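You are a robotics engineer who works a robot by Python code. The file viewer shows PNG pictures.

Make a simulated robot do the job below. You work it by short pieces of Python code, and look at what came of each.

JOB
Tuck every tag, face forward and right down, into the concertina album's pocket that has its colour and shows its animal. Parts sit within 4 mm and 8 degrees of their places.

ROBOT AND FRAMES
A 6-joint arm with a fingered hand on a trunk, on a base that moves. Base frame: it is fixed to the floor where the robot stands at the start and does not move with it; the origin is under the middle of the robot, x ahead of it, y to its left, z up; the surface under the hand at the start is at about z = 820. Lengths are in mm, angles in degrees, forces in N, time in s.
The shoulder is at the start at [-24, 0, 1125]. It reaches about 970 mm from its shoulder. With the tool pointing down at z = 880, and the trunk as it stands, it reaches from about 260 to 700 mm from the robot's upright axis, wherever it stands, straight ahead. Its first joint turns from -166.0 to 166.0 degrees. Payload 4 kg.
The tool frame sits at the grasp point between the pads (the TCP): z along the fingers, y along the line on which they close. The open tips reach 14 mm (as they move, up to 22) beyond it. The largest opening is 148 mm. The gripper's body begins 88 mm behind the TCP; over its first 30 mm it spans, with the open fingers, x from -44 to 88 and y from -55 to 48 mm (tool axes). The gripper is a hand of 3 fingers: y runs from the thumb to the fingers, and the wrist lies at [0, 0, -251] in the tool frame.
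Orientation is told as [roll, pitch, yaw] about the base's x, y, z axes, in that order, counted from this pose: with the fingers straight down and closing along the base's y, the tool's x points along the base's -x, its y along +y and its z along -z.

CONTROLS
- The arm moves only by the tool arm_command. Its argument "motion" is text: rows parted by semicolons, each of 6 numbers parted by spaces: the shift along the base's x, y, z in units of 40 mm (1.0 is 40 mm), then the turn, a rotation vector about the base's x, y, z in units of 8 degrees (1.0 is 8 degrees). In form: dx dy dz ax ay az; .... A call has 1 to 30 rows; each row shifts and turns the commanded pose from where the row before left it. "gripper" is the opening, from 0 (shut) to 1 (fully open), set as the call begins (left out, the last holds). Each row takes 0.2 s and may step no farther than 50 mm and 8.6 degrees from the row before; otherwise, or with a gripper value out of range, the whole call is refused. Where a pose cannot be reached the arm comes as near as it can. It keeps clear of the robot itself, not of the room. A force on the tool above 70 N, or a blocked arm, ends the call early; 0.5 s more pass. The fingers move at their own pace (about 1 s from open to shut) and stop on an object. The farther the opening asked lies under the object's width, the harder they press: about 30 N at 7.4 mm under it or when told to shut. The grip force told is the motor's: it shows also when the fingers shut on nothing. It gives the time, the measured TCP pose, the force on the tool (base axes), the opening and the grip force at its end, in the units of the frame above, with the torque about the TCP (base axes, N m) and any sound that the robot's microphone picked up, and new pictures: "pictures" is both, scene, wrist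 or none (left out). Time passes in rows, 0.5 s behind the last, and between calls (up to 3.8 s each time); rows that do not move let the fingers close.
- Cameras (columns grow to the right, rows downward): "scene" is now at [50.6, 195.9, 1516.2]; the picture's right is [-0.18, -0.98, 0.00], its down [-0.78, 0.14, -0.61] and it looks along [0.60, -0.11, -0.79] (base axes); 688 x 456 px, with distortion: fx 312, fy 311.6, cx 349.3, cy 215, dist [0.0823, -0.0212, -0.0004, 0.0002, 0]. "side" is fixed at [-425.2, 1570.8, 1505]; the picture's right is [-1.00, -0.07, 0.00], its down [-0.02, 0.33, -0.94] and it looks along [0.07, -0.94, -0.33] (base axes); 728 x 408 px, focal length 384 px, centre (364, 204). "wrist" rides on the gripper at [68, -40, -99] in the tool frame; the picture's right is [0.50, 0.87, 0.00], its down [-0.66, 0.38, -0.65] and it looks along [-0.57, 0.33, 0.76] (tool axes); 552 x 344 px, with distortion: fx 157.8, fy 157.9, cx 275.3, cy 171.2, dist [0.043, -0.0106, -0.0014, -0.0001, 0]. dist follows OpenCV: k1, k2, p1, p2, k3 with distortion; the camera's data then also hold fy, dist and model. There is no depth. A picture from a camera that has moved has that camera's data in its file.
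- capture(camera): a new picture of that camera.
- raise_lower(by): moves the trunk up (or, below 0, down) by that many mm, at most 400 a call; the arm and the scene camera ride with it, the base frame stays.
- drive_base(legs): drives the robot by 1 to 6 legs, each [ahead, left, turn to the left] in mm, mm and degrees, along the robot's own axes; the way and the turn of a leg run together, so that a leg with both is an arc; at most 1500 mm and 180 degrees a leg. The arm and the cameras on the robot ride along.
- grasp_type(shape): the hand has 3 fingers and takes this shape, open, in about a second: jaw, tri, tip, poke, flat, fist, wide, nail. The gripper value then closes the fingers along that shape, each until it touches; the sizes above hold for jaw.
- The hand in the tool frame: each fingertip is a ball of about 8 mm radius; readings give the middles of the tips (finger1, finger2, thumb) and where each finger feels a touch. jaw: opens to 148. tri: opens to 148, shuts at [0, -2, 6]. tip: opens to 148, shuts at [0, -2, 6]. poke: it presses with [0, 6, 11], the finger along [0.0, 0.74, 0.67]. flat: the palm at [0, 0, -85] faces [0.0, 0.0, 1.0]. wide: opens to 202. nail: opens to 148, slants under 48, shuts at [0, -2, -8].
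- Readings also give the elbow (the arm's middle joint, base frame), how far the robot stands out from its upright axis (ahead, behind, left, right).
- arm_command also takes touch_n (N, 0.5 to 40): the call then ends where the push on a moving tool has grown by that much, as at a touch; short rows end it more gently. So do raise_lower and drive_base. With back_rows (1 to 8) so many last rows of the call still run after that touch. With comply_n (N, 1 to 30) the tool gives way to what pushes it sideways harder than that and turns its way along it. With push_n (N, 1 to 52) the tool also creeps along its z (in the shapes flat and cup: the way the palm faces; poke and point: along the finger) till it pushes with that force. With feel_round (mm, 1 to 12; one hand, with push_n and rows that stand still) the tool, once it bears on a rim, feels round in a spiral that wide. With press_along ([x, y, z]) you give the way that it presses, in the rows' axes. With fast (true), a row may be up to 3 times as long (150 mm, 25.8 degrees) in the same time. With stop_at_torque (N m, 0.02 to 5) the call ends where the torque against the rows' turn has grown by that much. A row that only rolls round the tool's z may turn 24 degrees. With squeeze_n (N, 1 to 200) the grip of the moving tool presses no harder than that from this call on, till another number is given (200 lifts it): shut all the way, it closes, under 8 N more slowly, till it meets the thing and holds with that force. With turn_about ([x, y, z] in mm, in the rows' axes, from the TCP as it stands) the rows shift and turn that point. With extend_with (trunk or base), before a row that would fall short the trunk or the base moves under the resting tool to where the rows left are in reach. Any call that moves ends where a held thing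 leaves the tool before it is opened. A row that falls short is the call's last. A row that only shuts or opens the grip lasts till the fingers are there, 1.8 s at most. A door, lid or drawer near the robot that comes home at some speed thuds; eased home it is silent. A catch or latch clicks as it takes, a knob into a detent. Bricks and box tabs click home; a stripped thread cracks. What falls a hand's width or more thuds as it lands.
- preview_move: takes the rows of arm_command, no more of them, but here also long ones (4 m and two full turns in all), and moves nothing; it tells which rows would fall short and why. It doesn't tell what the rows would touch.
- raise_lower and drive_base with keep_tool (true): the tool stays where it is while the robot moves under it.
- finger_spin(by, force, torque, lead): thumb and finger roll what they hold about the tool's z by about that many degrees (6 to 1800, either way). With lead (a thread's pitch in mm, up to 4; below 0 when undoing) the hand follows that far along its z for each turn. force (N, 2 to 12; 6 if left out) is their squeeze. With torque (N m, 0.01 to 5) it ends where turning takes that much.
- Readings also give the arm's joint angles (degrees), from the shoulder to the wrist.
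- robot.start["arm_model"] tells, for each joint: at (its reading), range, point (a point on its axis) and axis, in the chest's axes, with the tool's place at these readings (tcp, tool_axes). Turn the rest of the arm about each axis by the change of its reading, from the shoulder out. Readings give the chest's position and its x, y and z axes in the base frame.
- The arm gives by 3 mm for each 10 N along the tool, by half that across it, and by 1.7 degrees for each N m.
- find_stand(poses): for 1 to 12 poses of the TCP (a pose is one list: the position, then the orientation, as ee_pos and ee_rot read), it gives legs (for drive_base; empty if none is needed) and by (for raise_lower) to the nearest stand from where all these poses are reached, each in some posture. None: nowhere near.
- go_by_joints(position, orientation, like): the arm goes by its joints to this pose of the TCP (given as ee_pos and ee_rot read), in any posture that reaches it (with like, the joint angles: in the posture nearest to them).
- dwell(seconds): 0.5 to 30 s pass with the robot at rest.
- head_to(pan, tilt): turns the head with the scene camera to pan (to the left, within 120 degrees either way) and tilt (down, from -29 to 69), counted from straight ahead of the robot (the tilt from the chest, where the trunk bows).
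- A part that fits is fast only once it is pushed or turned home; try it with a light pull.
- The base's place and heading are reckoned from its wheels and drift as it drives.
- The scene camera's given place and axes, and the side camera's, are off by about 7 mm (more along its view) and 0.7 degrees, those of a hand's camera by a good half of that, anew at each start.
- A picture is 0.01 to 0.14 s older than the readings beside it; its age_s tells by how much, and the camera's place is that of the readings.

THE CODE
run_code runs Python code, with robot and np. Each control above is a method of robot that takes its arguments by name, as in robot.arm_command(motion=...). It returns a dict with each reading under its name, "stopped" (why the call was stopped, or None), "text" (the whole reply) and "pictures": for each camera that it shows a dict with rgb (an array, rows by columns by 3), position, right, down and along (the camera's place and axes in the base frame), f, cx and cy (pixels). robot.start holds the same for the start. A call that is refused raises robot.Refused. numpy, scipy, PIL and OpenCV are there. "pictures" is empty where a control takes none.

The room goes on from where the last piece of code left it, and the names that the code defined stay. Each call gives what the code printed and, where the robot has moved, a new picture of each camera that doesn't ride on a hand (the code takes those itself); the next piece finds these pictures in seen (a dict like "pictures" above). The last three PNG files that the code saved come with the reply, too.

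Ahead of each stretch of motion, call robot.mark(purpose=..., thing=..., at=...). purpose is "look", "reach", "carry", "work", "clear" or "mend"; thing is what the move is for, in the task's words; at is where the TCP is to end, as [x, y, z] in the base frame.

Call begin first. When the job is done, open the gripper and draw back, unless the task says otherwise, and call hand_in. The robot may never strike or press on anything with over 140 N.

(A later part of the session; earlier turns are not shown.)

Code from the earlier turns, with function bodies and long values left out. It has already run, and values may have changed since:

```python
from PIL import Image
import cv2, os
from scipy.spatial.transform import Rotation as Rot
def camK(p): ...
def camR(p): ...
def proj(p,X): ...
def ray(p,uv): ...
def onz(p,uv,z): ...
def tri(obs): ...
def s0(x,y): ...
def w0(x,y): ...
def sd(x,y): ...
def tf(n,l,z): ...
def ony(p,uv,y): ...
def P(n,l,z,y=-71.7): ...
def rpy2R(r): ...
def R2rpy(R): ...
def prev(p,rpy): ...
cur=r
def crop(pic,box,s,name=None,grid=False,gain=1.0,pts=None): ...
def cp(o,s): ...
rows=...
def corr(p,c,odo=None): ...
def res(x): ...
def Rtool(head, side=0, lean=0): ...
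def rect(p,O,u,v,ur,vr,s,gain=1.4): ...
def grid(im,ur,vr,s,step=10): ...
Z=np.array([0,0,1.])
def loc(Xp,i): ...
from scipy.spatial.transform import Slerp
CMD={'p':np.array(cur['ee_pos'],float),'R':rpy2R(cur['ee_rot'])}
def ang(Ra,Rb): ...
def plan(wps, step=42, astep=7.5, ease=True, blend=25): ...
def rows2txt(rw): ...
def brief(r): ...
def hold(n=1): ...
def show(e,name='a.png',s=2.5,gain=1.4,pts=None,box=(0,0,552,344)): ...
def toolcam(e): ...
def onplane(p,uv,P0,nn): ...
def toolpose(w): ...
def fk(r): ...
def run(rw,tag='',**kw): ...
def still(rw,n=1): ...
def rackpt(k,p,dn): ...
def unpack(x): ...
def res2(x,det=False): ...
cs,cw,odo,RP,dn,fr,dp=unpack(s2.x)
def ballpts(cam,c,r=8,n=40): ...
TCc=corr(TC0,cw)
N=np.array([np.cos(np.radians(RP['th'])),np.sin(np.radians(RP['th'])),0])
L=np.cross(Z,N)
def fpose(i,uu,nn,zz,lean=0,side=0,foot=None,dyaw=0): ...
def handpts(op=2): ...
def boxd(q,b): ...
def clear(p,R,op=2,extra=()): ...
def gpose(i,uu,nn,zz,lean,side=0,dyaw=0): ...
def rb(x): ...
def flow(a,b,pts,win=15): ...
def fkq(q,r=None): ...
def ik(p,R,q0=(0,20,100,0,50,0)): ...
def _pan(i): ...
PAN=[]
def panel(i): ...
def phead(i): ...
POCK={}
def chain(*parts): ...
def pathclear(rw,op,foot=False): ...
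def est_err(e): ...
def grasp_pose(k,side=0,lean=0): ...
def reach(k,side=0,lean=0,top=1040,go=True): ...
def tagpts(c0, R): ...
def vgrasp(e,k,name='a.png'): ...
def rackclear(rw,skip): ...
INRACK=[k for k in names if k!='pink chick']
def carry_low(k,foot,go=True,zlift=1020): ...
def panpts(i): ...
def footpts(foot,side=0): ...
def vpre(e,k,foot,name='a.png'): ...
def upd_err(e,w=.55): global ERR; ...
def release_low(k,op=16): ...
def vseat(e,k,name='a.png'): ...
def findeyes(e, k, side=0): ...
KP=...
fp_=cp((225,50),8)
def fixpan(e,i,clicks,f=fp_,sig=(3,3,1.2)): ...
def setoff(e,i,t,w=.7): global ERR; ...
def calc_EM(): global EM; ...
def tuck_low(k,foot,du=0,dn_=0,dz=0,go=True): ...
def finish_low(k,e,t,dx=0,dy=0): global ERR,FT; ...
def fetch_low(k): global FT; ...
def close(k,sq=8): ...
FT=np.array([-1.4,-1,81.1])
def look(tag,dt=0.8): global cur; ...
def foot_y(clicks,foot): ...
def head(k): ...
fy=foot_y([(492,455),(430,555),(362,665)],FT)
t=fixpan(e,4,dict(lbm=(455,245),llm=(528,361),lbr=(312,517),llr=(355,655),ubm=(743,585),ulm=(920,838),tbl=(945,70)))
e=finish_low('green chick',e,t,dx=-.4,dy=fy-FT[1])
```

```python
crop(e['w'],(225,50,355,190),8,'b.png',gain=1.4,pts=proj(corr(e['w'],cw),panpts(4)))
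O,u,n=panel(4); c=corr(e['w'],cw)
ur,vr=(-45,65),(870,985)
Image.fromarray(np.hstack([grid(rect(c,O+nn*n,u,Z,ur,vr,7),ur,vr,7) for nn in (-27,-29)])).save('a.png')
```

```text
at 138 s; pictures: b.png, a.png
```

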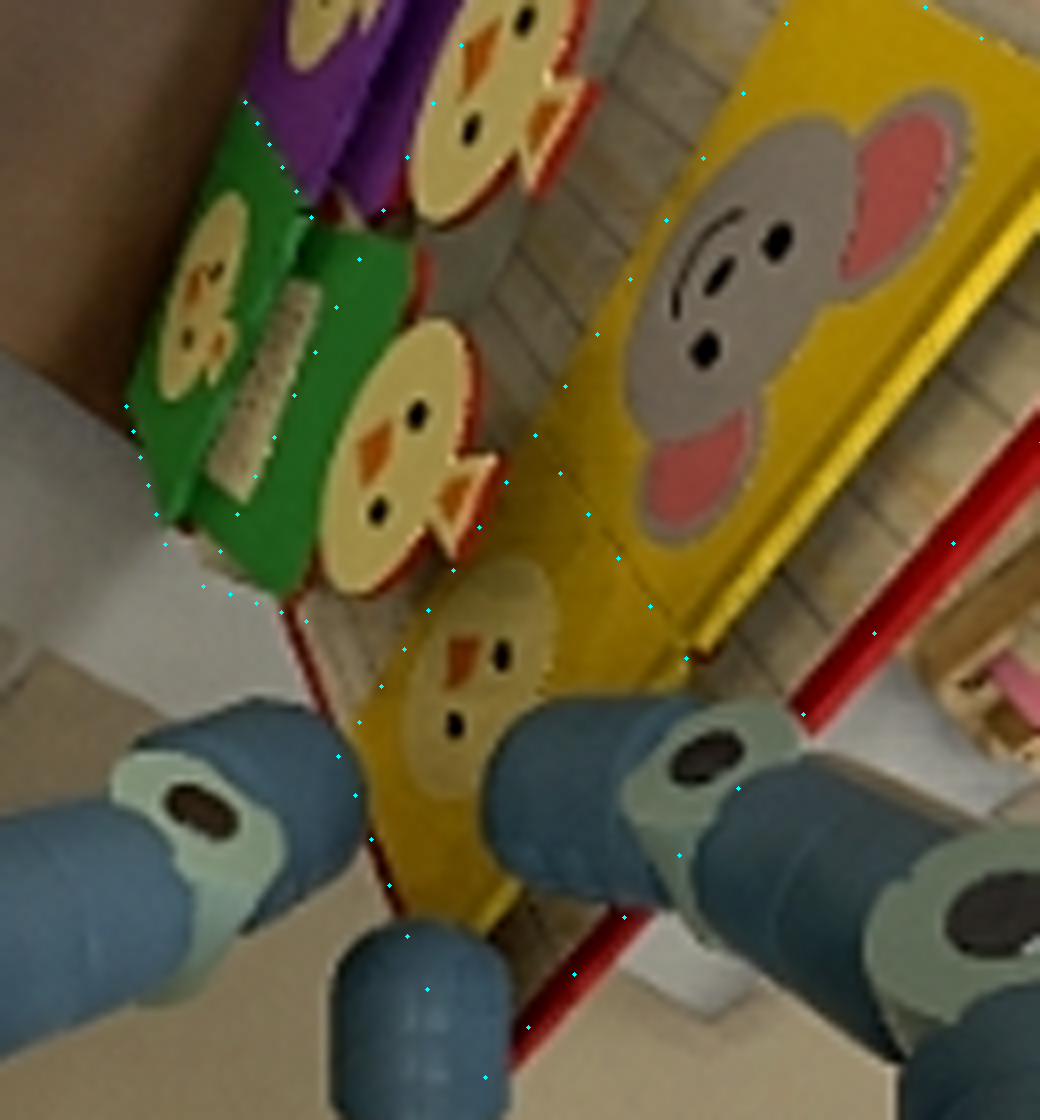

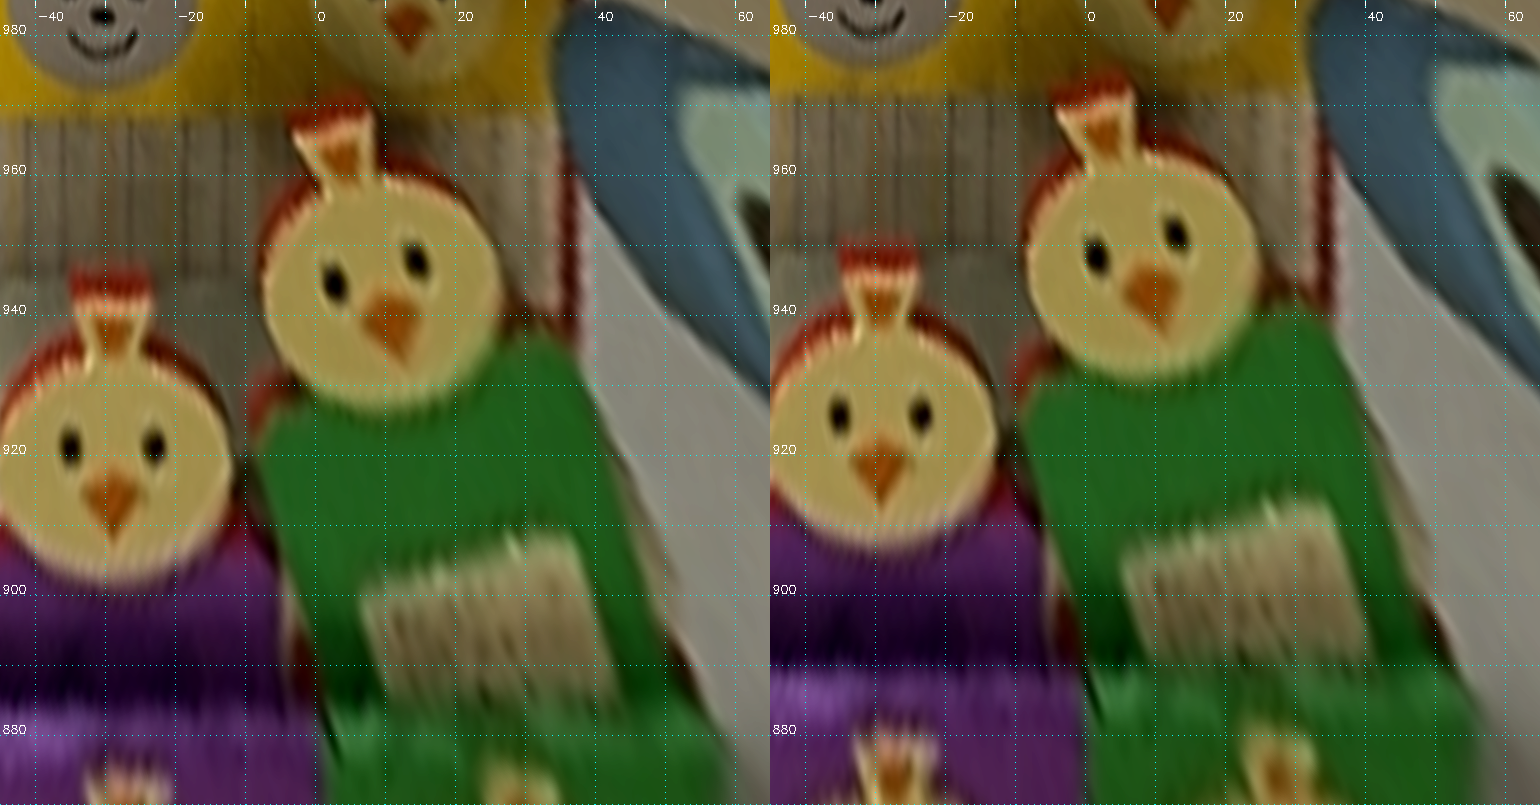

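```python
ERR=.5*calc_EM()+.5*(e['cp']-e['cmd'][0]); print(ERR)
F1=np.array([26.8,15.5,6.])
w=[fpose(4,-14,-29,992,18,foot=F1),fpose(4,-18.5,-28.7,972,18,foot=F1),fpose(4,-17.5,-28.5,957,18,foot=F1),fpose(4,-7,-28.5,955.5,18,foot=F1),fpose(4,3.5,-28.5,955.5,18,foot=F1)]
print([clear(*x,op=46) for x in w],clear(CMD['p']+ERR,CMD['R'],46),loc(CMD['p']+ERR+CMD['R']@F1,4))
assert clear(CMD['p']+ERR,CMD['R'],46)>1.5
robot.mark(purpose='mend',thing='green chick tag',at=list(w[-1][0]))
e=run([(p-ERR,R) for p,R in w],'m:green chick',gripper=46/148,touch_n=3)
vseat(e,'green chick')
```

```text
[ 0.84  1.26 -0.2 ]
[np.float64(9.6), np.float64(5.8), np.float64(6.6), np.float64(6.6), np.float64(6.6)] 4.1 [   2.13  -17.64 1008.64]
t 142.1 pos [589.6, -144.9, 955.5] err [ 0.9  1.2 -1.1] [ 0.2  0.1 -0.2] F [-0.4, -0.3, -0.2] open 44.0 gf 0.1  
   > joints allow a turn about the tool's z of: [260.0, -80.0]
   cam-derived err [0.8 0.9 0.8] [ 0.13 -0.   -0.19]
at 142 s; pictures: scene, side, a.png
```

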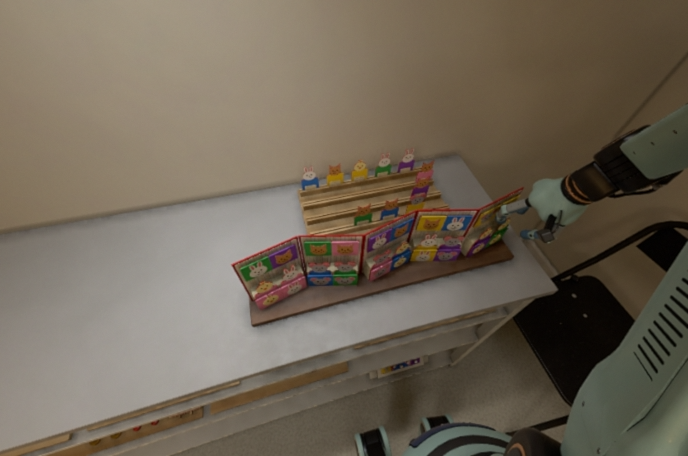

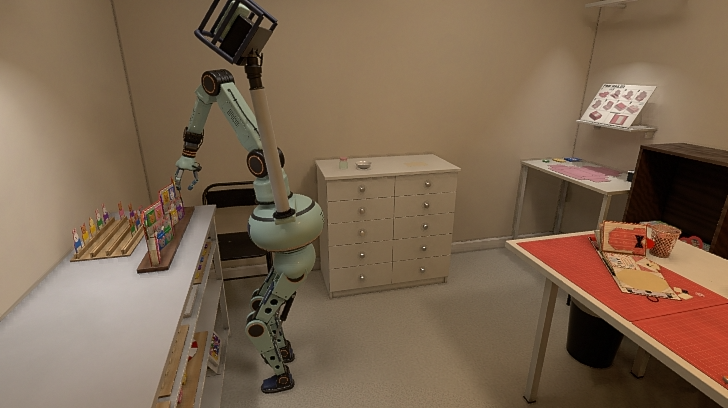

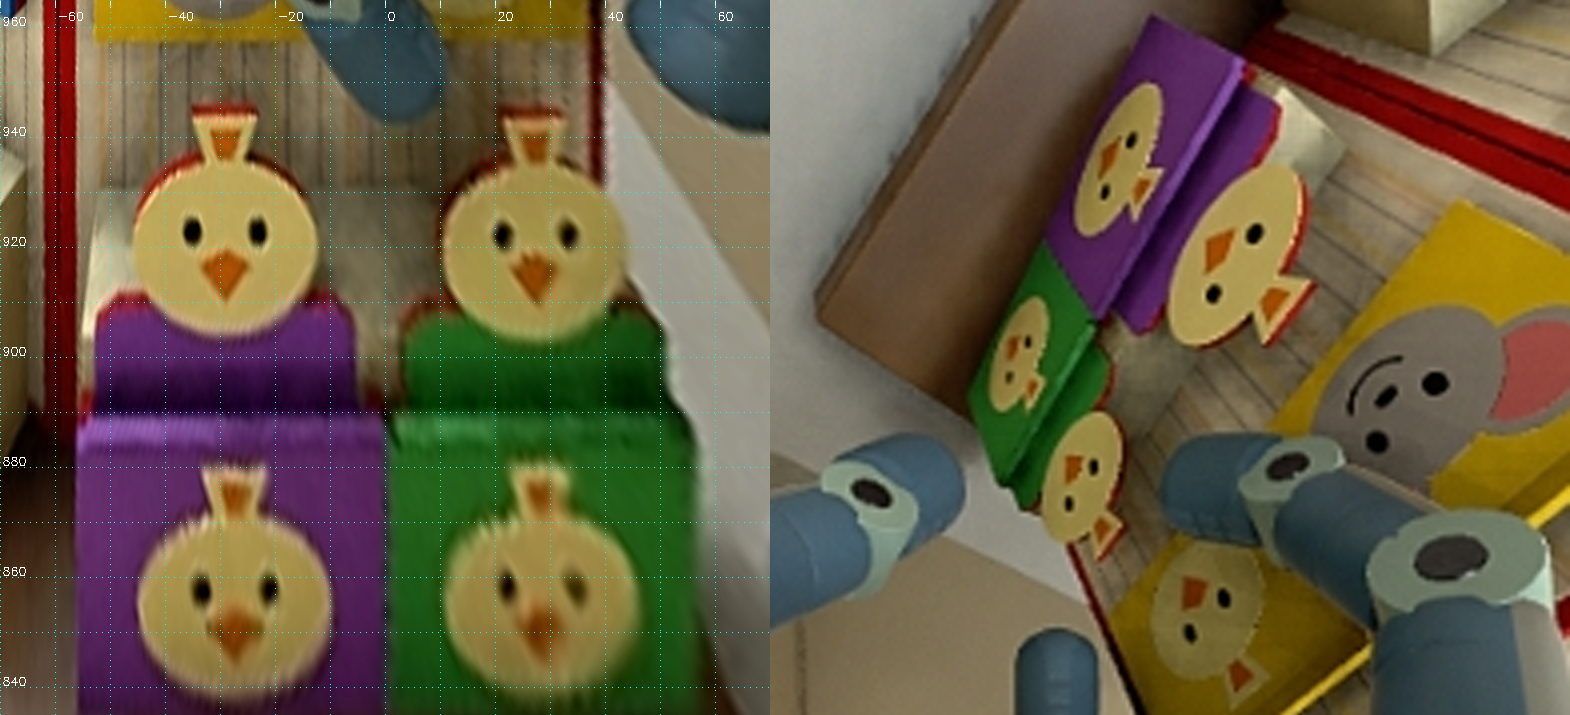

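```python
BOX=[((-65,-4,840),(65,-1,1005)),((-56,-8.5,939.5),(56,-3,986)),((-56,-9.3,986),(56,-3,991)),((-56,-24.5,840),(56,-4,901)),((-56,-31,841),(56,-24.5,893)),((-56,-29,890),(56,-24,947))]
EXTRA=[]
def Sof(side): return Rtool(0).T@Rtool(0,side,0)
def vpose(i,uu,nn,zz,lean,side,pv):
    O,u,n=panel(i); V=Rtool(phead(i),0,lean); return O+uu*u+nn*n+zz*Z-V@pv,V@Sof(side)
def camV(side):
    S=Sof(side); q=dict(TCc); q['position']=S@TCc['position']
    for k_ in('right','down','along'): q[k_]=S@TCc[k_]
    return q
def pathclear(rw,op,foot=None,side=0,skip=0):
    best=1e9; p,R=CMD['p'],CMD['R']; S=Sof(side)
    for j,(q,Q) in enumerate(rw):
        for s in (.25,.5,.75,1):
            pp=p*(1-s)+q*s+ERR; RR=Rot.from_rotvec(Rot.from_matrix(Q@R.T).as_rotvec()*s).as_matrix()@R
            if j<skip: continue
            best=min(best,clear(pp,RR,op,EXTRA))
            if foot is not None:
                W=pp+np.array([foot+[x,0,-z] for x in (-24,-12,0,12,24) for z in (0,20,40,60)])@(RR@S.T).T
                for i in range(5):
                    O,u,n=panel(i); qq=np.c_[(W-O)@u,(W-O)@n,W[:,2]]
                    for b in BOX+[bb for j_,bb in EXTRA if j_==i]: best=min(best,boxd(qq,b).min())
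        p,R=q,Q
    return round(float(best),1)
def reach2(k,side=0,go=True):
    g,R=grasp_pose(k,side); g=g-ERR; p0=CMD['p']; back=k in rows[3]
    for top in (1045,1060,1075,1090,1105,1120):
        a=np.r_[p0[:2],max(top,p0[2]+6)]
        if back: b=np.r_[(g-32*N)[:2],1000]; c=g+Z*48-1*N
        else: b=np.r_[(g+1.5*N)[:2],min(top,1040)]; c=g+Z*52+1.5*N
        f=.5
        mid=a*(1-f)+b*f; mid[2]=a[2]+(4 if top>1045 or not back else 0)
        Rm=Slerp([0,1],Rot.from_matrix([CMD['R'],R]))([.1,.6]).as_matrix()
        rw=chain(([(a,Rm[0]),(mid,Rm[1]),(b,R),(c,R)],dict(blend=45)),([(g+Z*8+1*N,R),(g,R)],dict(step=17,blend=5,ease=False)))
        cl=pathclear(rw,32,skip=2)
        if cl>=14: break
    print(k,'top',top,'rows',len(rw),'clear',cl,pathclear(rw[:2],32))
    pv=robot.preview_move(motion=rows2txt(rw))['text'].split('\n')[0]
    if not go or 'every row' not in pv: print(pv); return rw
    assert cl>=12 and pathclear(rw[:2],32)>2
    robot.mark(purpose='reach',thing=k+' tag',at=list(g))
    return run(rw,'g:'+k,gripper=32/148)
def carry_up(k,foot,side=0,go=True):
    i,uu,up=POCK[k]; p0,R0_=CMD['p'].copy(),CMD['R'].copy(); back=k in rows[3]
    pre=vpose(i,uu,-15,1015,5,side,foot); pre=(pre[0]-ERR,pre[1])
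    for zt in (1032,1045,1060,1075,1088):
        over=vpose(i,uu,-6,zt,3,side,foot)
        if back: a=p0+Z*62-22*N
        else: a=np.r_[p0[:2],1020 if any(head(j)@N<head(k)@N-10 or (abs(head(j)@N-head(k)@N)<10) for j in INRACK if j!=k) else 965]
        m=a*.5+over[0]*.5; m[2]=over[0][2]+2
        Rm=Slerp([0,1],Rot.from_matrix([R0_,over[1]]))([.55]).as_matrix()[0]
        rw=chain(([(p0+Z*8,R0_),(p0+Z*25,R0_)],dict(step=16,ease=False,blend=0)),([(a,R0_),(m,Rm),over,pre],dict(blend=40,step=40)))
        cl=pathclear(rw[:-1],2,foot,side)
        if cl>=13: break
    rc=rackclear(rw,k)
    print(k,'zt',zt,'rows',len(rw),'clear',cl,pathclear(rw,2,foot,side),'rack',rc)
    pv=robot.preview_move(motion=rows2txt(rw))['text'].split('\n')[0]
    if not go or 'every row' not in pv: print(pv); return rw
    assert cl>=11 and rc>10
    robot.mark(purpose='carry',thing=k+' tag',at=list(vpose(i,uu,-5,949,0,side,foot)[0]))
    INRACK.remove(k)
    return run(still(rw),'p:'+k)
def panpts_up(i):
    O,u,n=panel(i); F=lambda a,b,z: O+a*u+b*n+z*Z; P_=[]
    P_+=[F(a,-8.3,939.8) for a in np.arange(-56,57,7)]
    P_+=[F(a,-8.3,z) for a in (-55.8,0,55.8) for z in np.arange(949.8,990,10)]
    P_+=[F(a,-8.5,989.5) for a in np.arange(-56,57,7)]
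    P_+=[F(a,-1.5,1004.8) for a in np.arange(-65,66,10)]
    P_+=[F(0,-30.3,892),F(-55.3,-30.3,892),F(-55.6,-24.5,900.7)]
    return np.array(P_)
def vup(e,k,foot,side=0,name='a.png'):
    i=POCK[k][0]
    im=crop(e['w'],(225,20,365,160),8,None,gain=1.3,pts=proj(corr(e['w'],cw),panpts_up(i)))
    for u_,v_ in proj(camV(side),footpts(foot)): cv2.circle(im,(int(round((u_-225+.5)*8)),int(round((v_-20+.5)*8))),2,(0,255,0),-1)
    Image.fromarray(im).save(name)
fu=cp((225,20),8)
def fetch_up(k,side=0):
    global FT,ERR,SIDE
    ERR=calc_EM().copy(); SIDE=side
    e=reach2(k,side); hq,fq=findeyes(e,k); os.replace('a.png','c.png')
    assert not cur['stopped'] and abs(hq[0])<5 and abs(hq[1]+2.5)<3.2 and abs(hq[2]-8)<3.5,hq
    e=close(k)
    assert cur['opening']<5 and 'touch' in cur and cur['gripper_force']>5
    FT=Sof(side)@fq; FT[1]=-0.5; FT[0]-=.3
    e=carry_up(k,FT,side); vup(e,k,FT,side); return e
print(INRACK)
e=fetch_up('yellow mouse')
```

```text
['green cat', 'blue cat', 'yellow mouse', 'purple cat', 'pink cat', 'blue rabbit', 'yellow cat', 'yellow chick', 'green rabbit', 'purple rabbit']
yellow mouse top 1045 rows 15 clear 17.1 3.0
t 145.6 pos [681.6, 58.5, 909.6] err [0.7 2.2 0.7] [0.1 0.  0. ] F [0.8, 0.4, 0.1] open 31.9 gf 0.0  
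   > joints allow a turn about the tool's z of: [180.0, -150.0]
   cam-derived err [1.5 1.5 1.5] [ 0.1   0.01 -0.02]
yellow mouse offset l,n -0.5 0.4 score 0.66 head in tool [-0.88 -2.47  8.86]
t 147.1 pos [681.8, 58.7, 909.5] err [0.9 2.4 0.6] [0.1 0.  0. ] F [0.1, -0.9, -0.7] open 3.2 gf 6.9  
   > mean force: [0.11, -0.1, 0.23]
   > touch: [-, [-3.8, -1.1, 7.5], [0.4, -4.9, 6.2]]
   > joints allow a turn about the tool's z of: [180.0, -150.0]
   cam-derived err [1.7 1.8 1.4] [ 0.1  -0.02 -0.02]
[[9.6, 4.7, 5.6], [-6.0, 3.5, 7.1], [0.6, -12.0, 7.1]]
yellow mouse zt 1032 rows 11 clear 23.9 14.9 rack 23.1
t 149.9 pos [576.5, -81.3, 1097.3] err [-0.1  2.1 -0.6] [0.2 0.  0.2] F [1.2, 0.7, -0.3] open 0.2 gf 7.4  
   > touch: [[3.0, 0.2, 5.5], -, [-0.2, -3.1, 5.6]]
   > joints allow a turn about the tool's z of: [220.0, -120.0]
   cam-derived err [0.7 3.2 0.8] [ 0.26 -0.03  0.23]
at 150 s; pictures: scene, side, c.png, a.png
```

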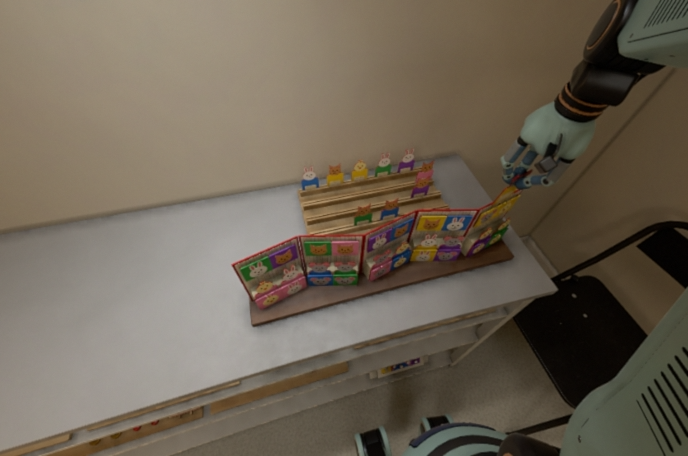

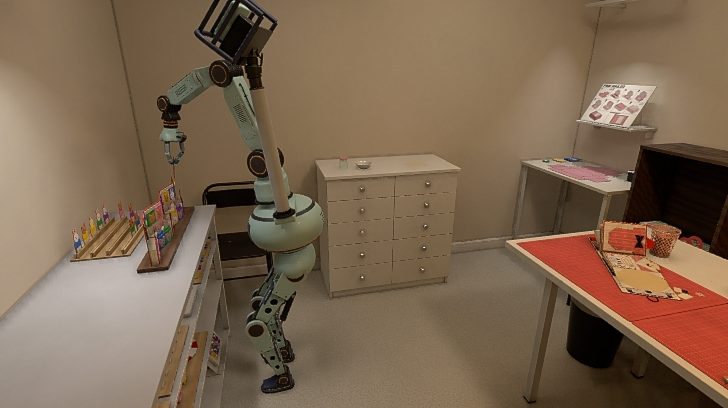

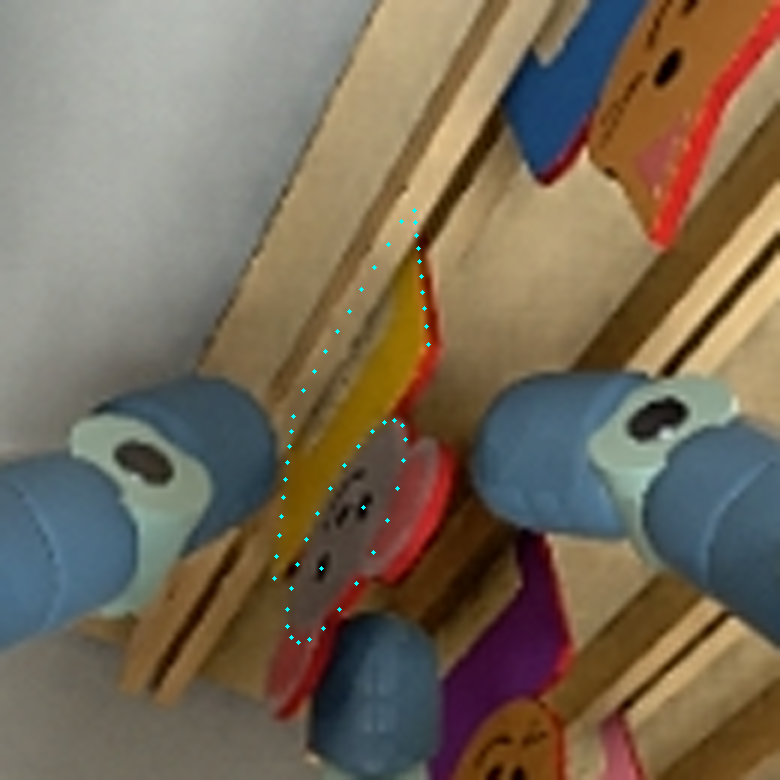

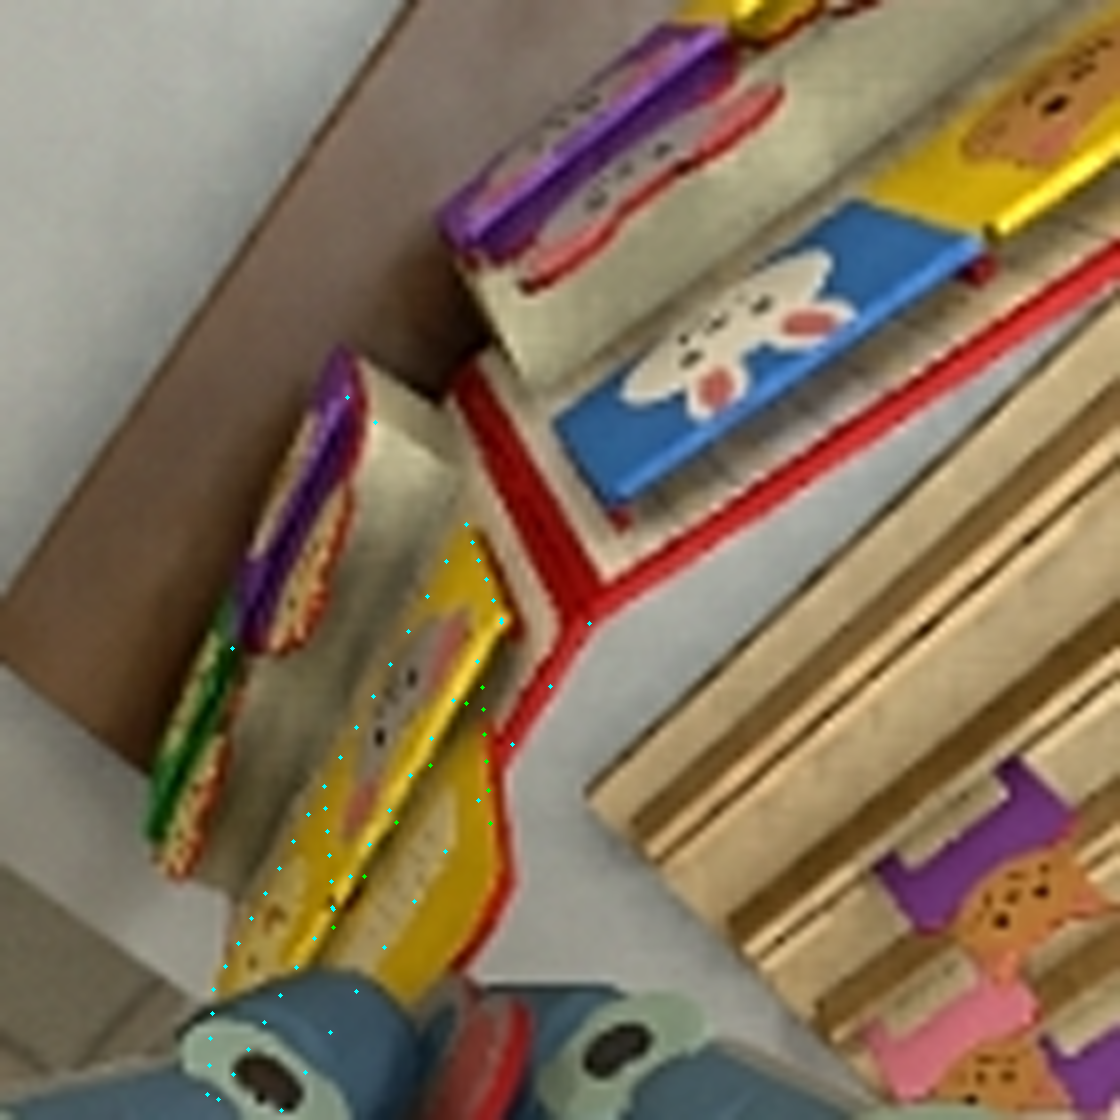

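```python
KP.update(ubr=(55.8,-8.3,939.8),ulr=(56,-8.5,989.5),ptr=(65,-1.5,1004.8))
t=fixpan(e,4,dict(ubl=(468,527),ull=(503,618),ulm=(335,905),ptl=(590,622)),f=fu)
t3=fixpan(e,3,dict(ubr=(552,425),ulr=(610,501),ulm=(985,240),ubm=(860,198),ptr=(590,622)),f=fu)
c=corr(e['w'],cw)
for nm,q,zz in [('wall end at page',(628,527),989.5),('divider at page',(988,280),989.5),('lip inner',(800,385),990),('lip outer',(795,366),990),('top front',(850,420),1004.8),('top back',(857,443),1004.8)]:
    print(nm,loc(onz(c,[fu(*q)],zz+t3[2])[0],3)-t3)
def foot_yu(clicks,foot,side=0):
    q=onplane(camV(side),[fu(*c) for c in clicks],[0,0,foot[2]],Z); print('foot edge',q.round(1).tolist()); return q[:,1].mean()+1
fy=foot_yu([(470,728),(400,835),(345,925)],FT)
print('edge',onplane(TCc,[fu(499,880)],[0,0,FT[2]-61],Z),FT)
crop(e['w'],(285,35,365,110),14,'a.png',gain=1.3)
```

```text
panel shift u,n,z [-0.12  0.43 -0.54] res {'ubl': [-0.1, -0.3], 'ull': [0.0, 0.1], 'ulm': [-0.1, 0.2], 'ptl': [0.2, 0.0]}
panel shift u,n,z [-1.8   1.55 -0.7 ] res {'ubr': [0.0, -0.2], 'ulr': [-0.7, 0.5], 'ulm': [0.3, 0.0], 'ubm': [0.3, 0.0], 'ptr': [-0.2, -0.2]}
wall end at page [ 54.21  -3.93 989.5 ]
divider at page [  0.91  -4.14 989.5 ]
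lip inner [ 26.48  -7.   990.  ]
lip outer [ 26.35  -9.52 990.  ]
top front [  24.98   -4.67 1004.8 ]
top back [  24.98   -1.56 1004.8 ]
foot edge [[16.2, 0.8, 82.9], [-2.6, 0.1, 82.9], [-20.0, -0.1, 82.9]]
edge [[22.36 -2.08 21.86]] [-1.18 -0.5  82.86]
at 150 s; pictures: a.png
```

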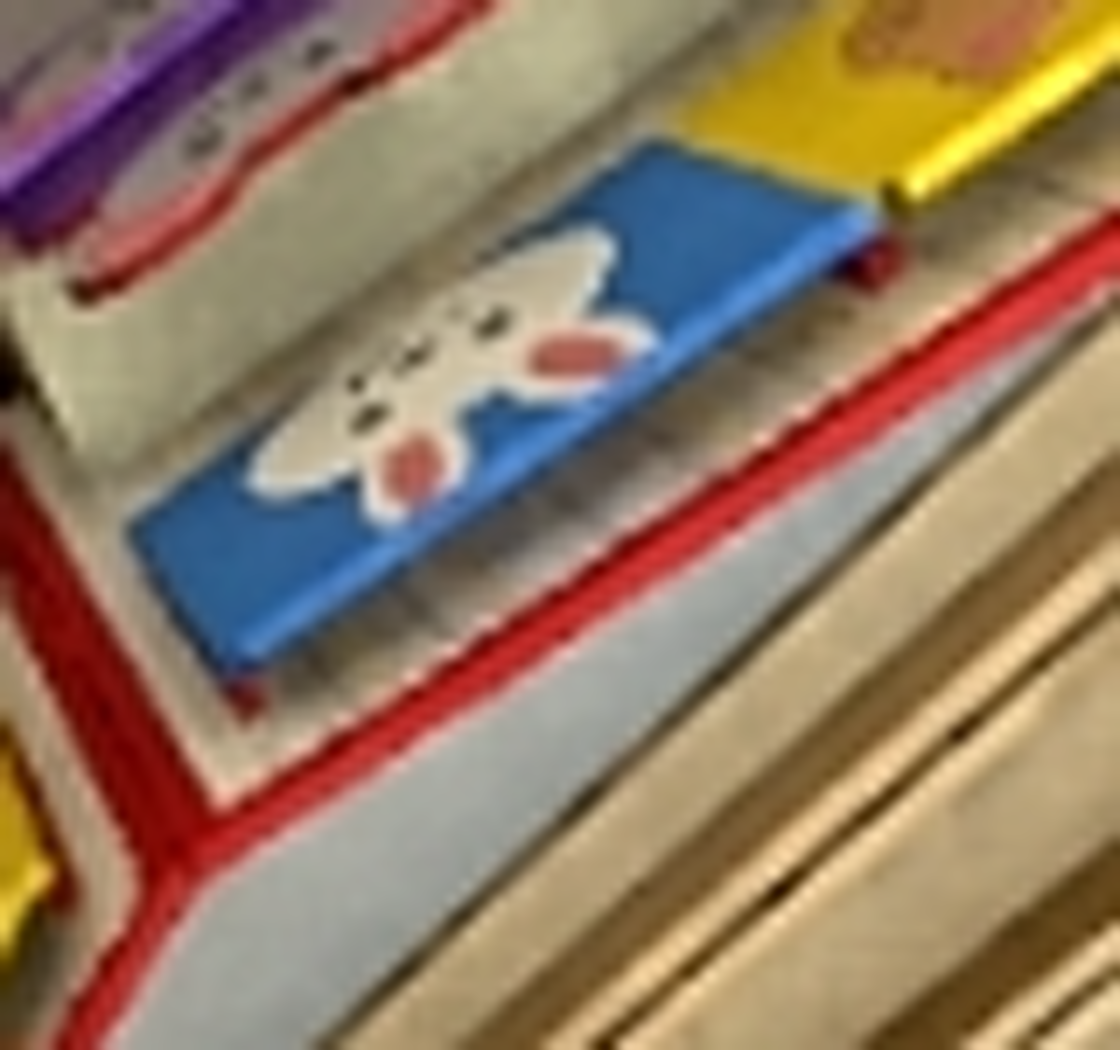

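```python
def tuck_up(k,foot,side=0,hy=-2.2):
    i,uu,up=POCK[k]; H=foot[2]-6; tau=np.degrees(np.arctan((foot[1]-hy)/H))
    w=[vpose(i,uu,nn,zz,T-tau,side,foot) for nn,zz,T in ((-12,1003,5),(-7.5,997,5),(-3.2,993.5,4),(-4.4,985,2),(-5.4,972,.3),(-5.6,960,0),(-5.6,949,0))]
    print('tilt',round(tau,1),'clear',min(clear(*x,2,EXTRA) for x in w),clear(*w[-1],26,EXTRA))
    e=run([(p-ERR,R) for p,R in w],'i:'+k,touch_n=3.5)
    gr=Sof(side).T@np.array([foot[0],foot[1],foot[2]])
    print('foot now',loc(e['p']+e['R']@gr,i),loc(e['cp']+e['cR']@gr,i))
    return e
def release_up(k,op=26):
    i,uu,up=POCK[k]; O,u,n=panel(i); p0,R=CMD['p'].copy(),CMD['R'].copy()
    rw=[(p0+1*Z+.7*n,R),(p0+12*Z+1.5*n,R),(p0+32*Z+1.5*n,R),(p0+50*Z+1.5*n,R)]
    robot.mark(purpose='clear',thing=k+' tag',at=list(rw[-1][0]))
    e=run(rw,'r:'+k,gripper=op/148)
    EXTRA.append((i,((uu-26,-7.5,990),(uu+26,-3.5,1055 if 'rabbit' in k else 1045))))
    return e
def vseat_up(e,k,name='a.png'):
    i,uu,up=POCK[k]; O,u,n=panel(i); c=corr(e['w'],cw)
    ur,vr=(-70,70),(930,1060)
    a=grid(rect(c,O-6.6*n,u,Z,ur,vr,5.5),ur,vr,5.5)
    b=crop(e['w'],(205,20,405,199),4,gain=1.3)
    Image.fromarray(np.hstack([a[:715],b[:715]])).save(name)
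def finish_up(k,e,t,fy,dx=0):
    global FT,ERR
    calc_EM(); setoff(e,POCK[k][0],t); FT=FT+[dx,0,0]; FT[1]=fy
    e=tuck_up(k,FT,SIDE); vup(e,k,FT,SIDE,'b.png')
    if cur['stopped'] or np.linalg.norm(cur['ft_force'])>3: print('not released'); return e
    e=release_up(k); vseat_up(e,k); ERR=calc_EM().copy(); return e
e=finish_up('yellow mouse',e,t,fy,dx=-.2)
```

```text
page moved 0.1 -0.2 ERR [0.48 1.87 0.57]
tilt 2.6 clear 11.2 12.4
t 153.2 pos [594.4, -75.0, 1031.2] err [ 2.1 -0.8 -0.1] [0.2 0.1 0.1] F [-0.4, 0.0, -0.5] open 0.2 gf 8.0  
   > touch: [-, -, [0.2, -3.3, 6.3]]
   > joints allow a turn about the tool's z of: [210.0, -130.0]
   cam-derived err [ 1.7 -0.6  0.5] [0.09 0.05 0.11]
foot now [-24.96  -5.72 948.36] [-25.25  -5.91 948.95]
t 154.4 pos [596.2, -71.9, 1080.0] err [ 2.6  1.5 -1.3] [-0.  0. -0.] F [0.1, 0.7, 0.2] open 25.3 gf 0.1  
   > joints allow a turn about the tool's z of: [210.0, -130.0]
   cam-derived err [ 1.9  2.1 -0.1] [ 0.08 -0.04  0.06]
at 154 s; pictures: scene, side, b.png, a.png
```

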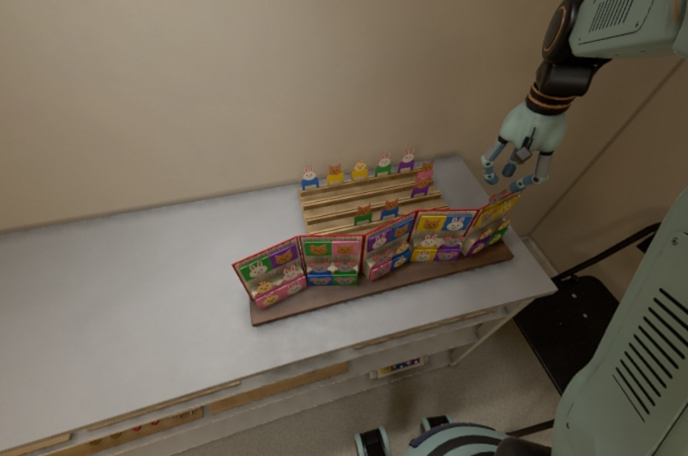

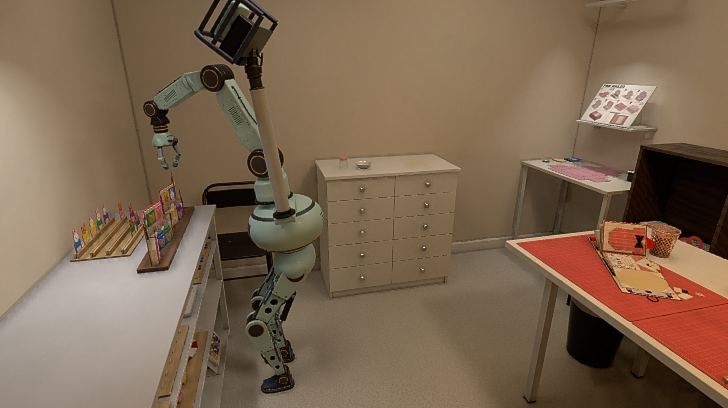

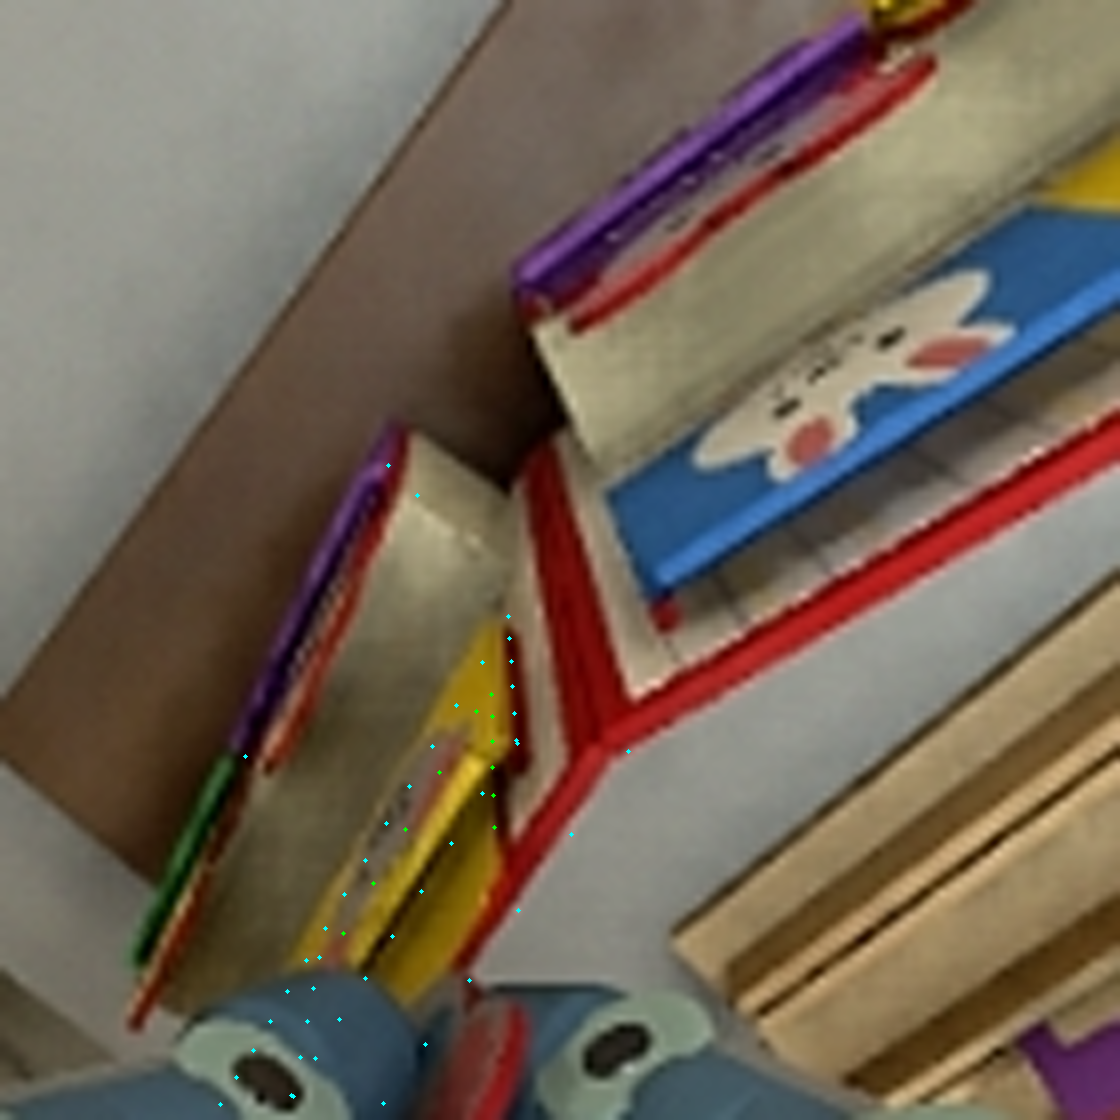

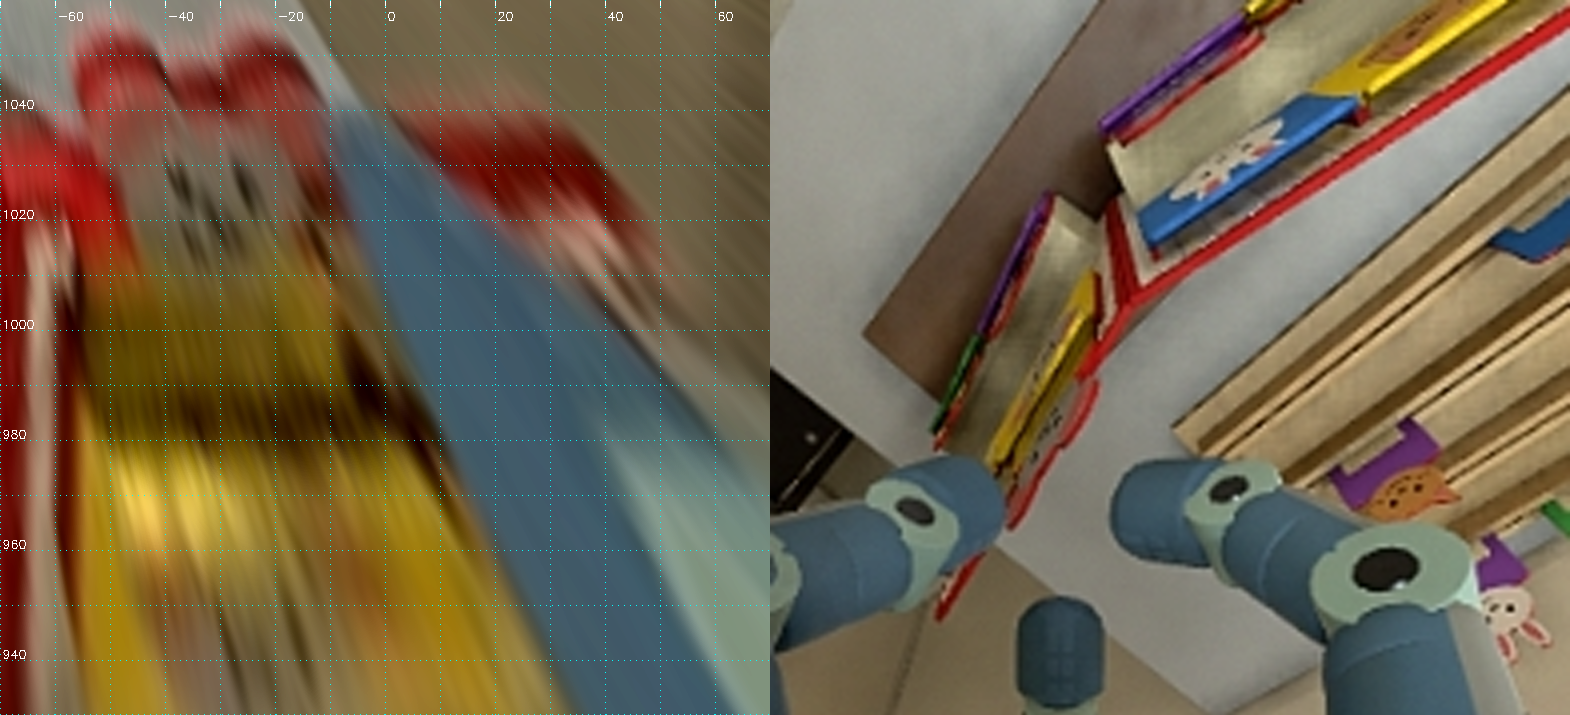

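```python
O,u,n=panel(3); PAN[3][0]=O-1*u+.7*n
e=fetch_up('blue cat')
```

```text
blue cat top 1045 rows 13 clear 37.9 25.4
t 157.4 pos [659.2, 125.6, 908.0] err [ 1.5  0.9 -0.7] [-0.1  0.3  0.1] F [-0.1, -0.5, -0.6] open 30.8 gf 0.0  
   > joints allow a turn about the tool's z of: [170.0, -160.0]
   cam-derived err [1.2 2.  0.3] [0.09 0.3  0.16]
blue cat offset l,n -2.3 0.3 score 0.55 head in tool [-2.35 -2.57  7.96]
t 158.9 pos [658.3, 126.4, 907.2] err [ 0.6  1.7 -1.5] [-0.1  0.2  0.1] F [-0.6, -0.2, -0.3] open 1.7 gf 7.7  
   > mean force: [0.17, -0.24, 0.19]
   > touch: [[4.5, 1.3, 5.9], [-4.2, 0.6, 5.5], [0.1, -4.4, 5.4]]
   > joints allow a turn about the tool's z of: [170.0, -160.0]
   cam-derived err [1.4 2.  0.9] [0.11 0.23 0.16]
[[6.2, 3.5, 6.3], [-7.2, 4.0, 5.8], [0.2, -10.2, 6.1]]
blue cat zt 1032 rows 11 clear 23.1 14.9 rack 23.1
t 161.7 pos [522.3, 110.2, 1095.3] err [-1.3  2.  -1.5] [-0.2 -0.1  0.1] F [-0.3, -0.2, 0.0] open 2.6 gf 8.0  
   > touch: [[3.1, -0.7, 4.7], [-4.1, 0.5, 4.6], [-0.3, -3.8, 6.5]]
   > joints allow a turn about the tool's z of: [190.0, -150.0]
   cam-derived err [-1.   3.4 -0.1] [-0.07 -0.14  0.06]
at 162 s; pictures: scene, side, c.png, a.png
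```

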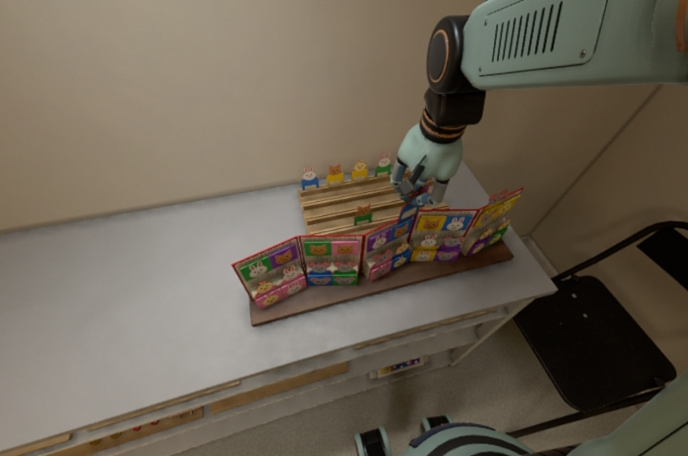

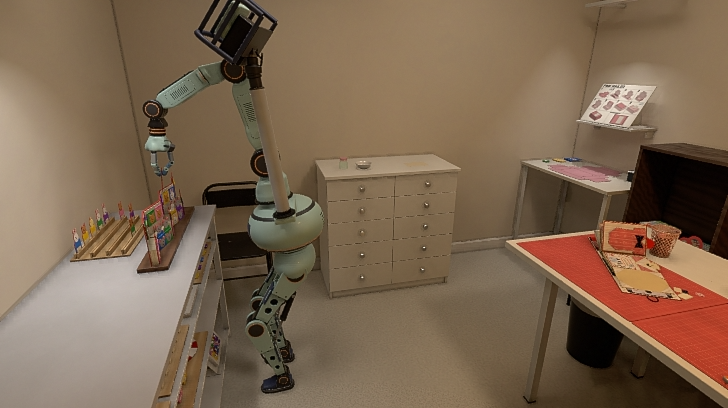

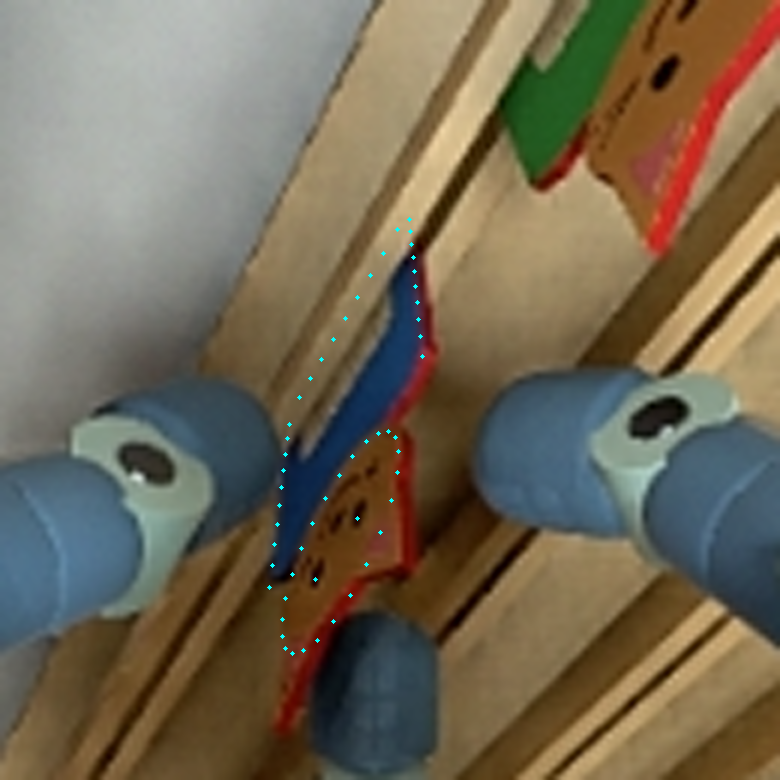

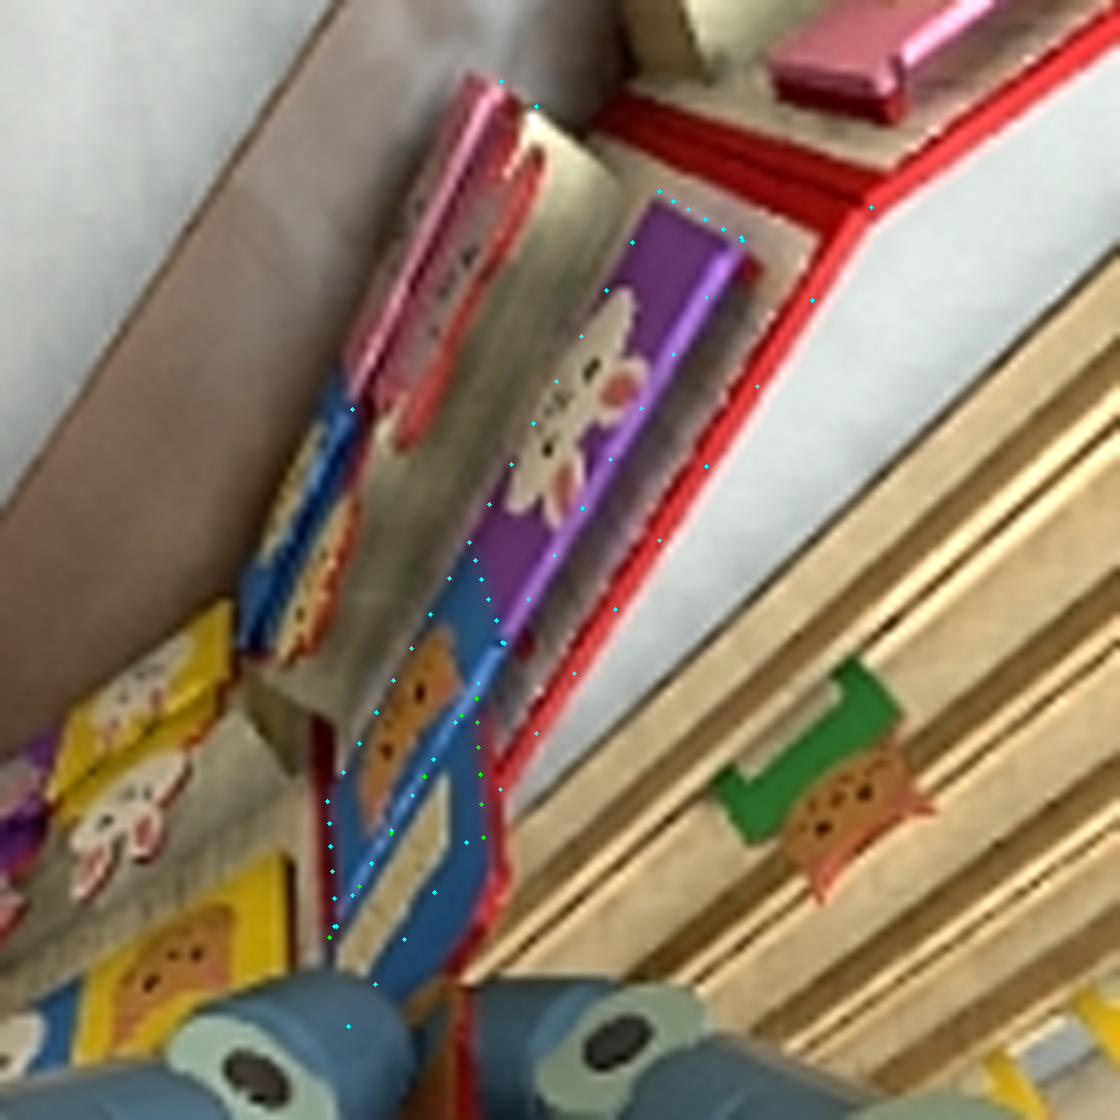

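```python
t=fixpan(e,2,dict(ubl=(652,200),ull=(737,246),ubm=(467,543),ulm=(503,641),ptl=(870,216),tfl=(530,111),ubr=(333,790)),f=fu)
def label_y(clicks,foot,side=0):
    # lower edge of the label, 9 mm over the foot
    q=onplane(camV(side),[fu(*c) for c in clicks],[0,0,foot[2]-9],Z); print('label edge',q.round(1).tolist()); return q[:,1].mean()+1
print(label_y([(447,787),(345,948)],np.array([-1.4,1.3,82.9])),label_y([(445,775),(337,950)],FT),FT)
print('edge',onplane(TCc,[fu(487,880)],[0,0,FT[2]-61],Z))
e=finish_up('blue cat',e,t,-0.3,dx=0)
```

```text
panel shift u,n,z [ 0.69  0.64 -1.99] res {'ubl': [0.5, -0.1], 'ull': [0.1, -0.3], 'ubm': [0.2, 0.1], 'ulm': [-0.1, 0.3], 'ptl': [-0.6, -0.2], 'tfl': [0.7, 0.1], 'ubr': [-0.6, 1.3]}
label edge [[10.3, 0.3, 73.9], [-19.0, -0.2, 73.9]]
label edge [[11.9, -1.0, 73.0], [-19.4, -1.3, 73.0]]
1.061150781377524 -0.1633644614236509 [-2.65 -0.5  81.96]
edge [[22.1  -3.43 20.96]]
page moved 0.8 0.1 ERR [-0.3   2.28  0.95]
tilt 1.4 clear 10.4 11.8
t 165.0 pos [540.8, 117.9, 1030.3] err [0.1 1.6 0.3] [0.1 0.2 0.1] F [-0.3, 0.0, -0.2] open 2.0 gf 7.0  
   > touch: [[5.2, -1.0, 5.4], [-4.4, -0.8, 6.3], [-0.8, -4.0, 5.9]]
   > joints allow a turn about the tool's z of: [190.0, -150.0]
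   cam-derived err [0.5 2.3 0.2] [0.23 0.33 0.09]
foot now [ 28.34  -5.69 948.37] [ 27.67  -5.07 948.26]
t 166.2 pos [544.3, 117.8, 1079.8] err [ 2.4  0.7 -0.2] [0.1 0.2 0.1] F [-0.2, 0.3, -0.2] open 27.3 gf 0.0  
   > joints allow a turn about the tool's z of: [190.0, -150.0]
   cam-derived err [2.3 1.  0.2] [0.21 0.26 0.05]
at 166 s; pictures: scene, side, b.png, a.png
```

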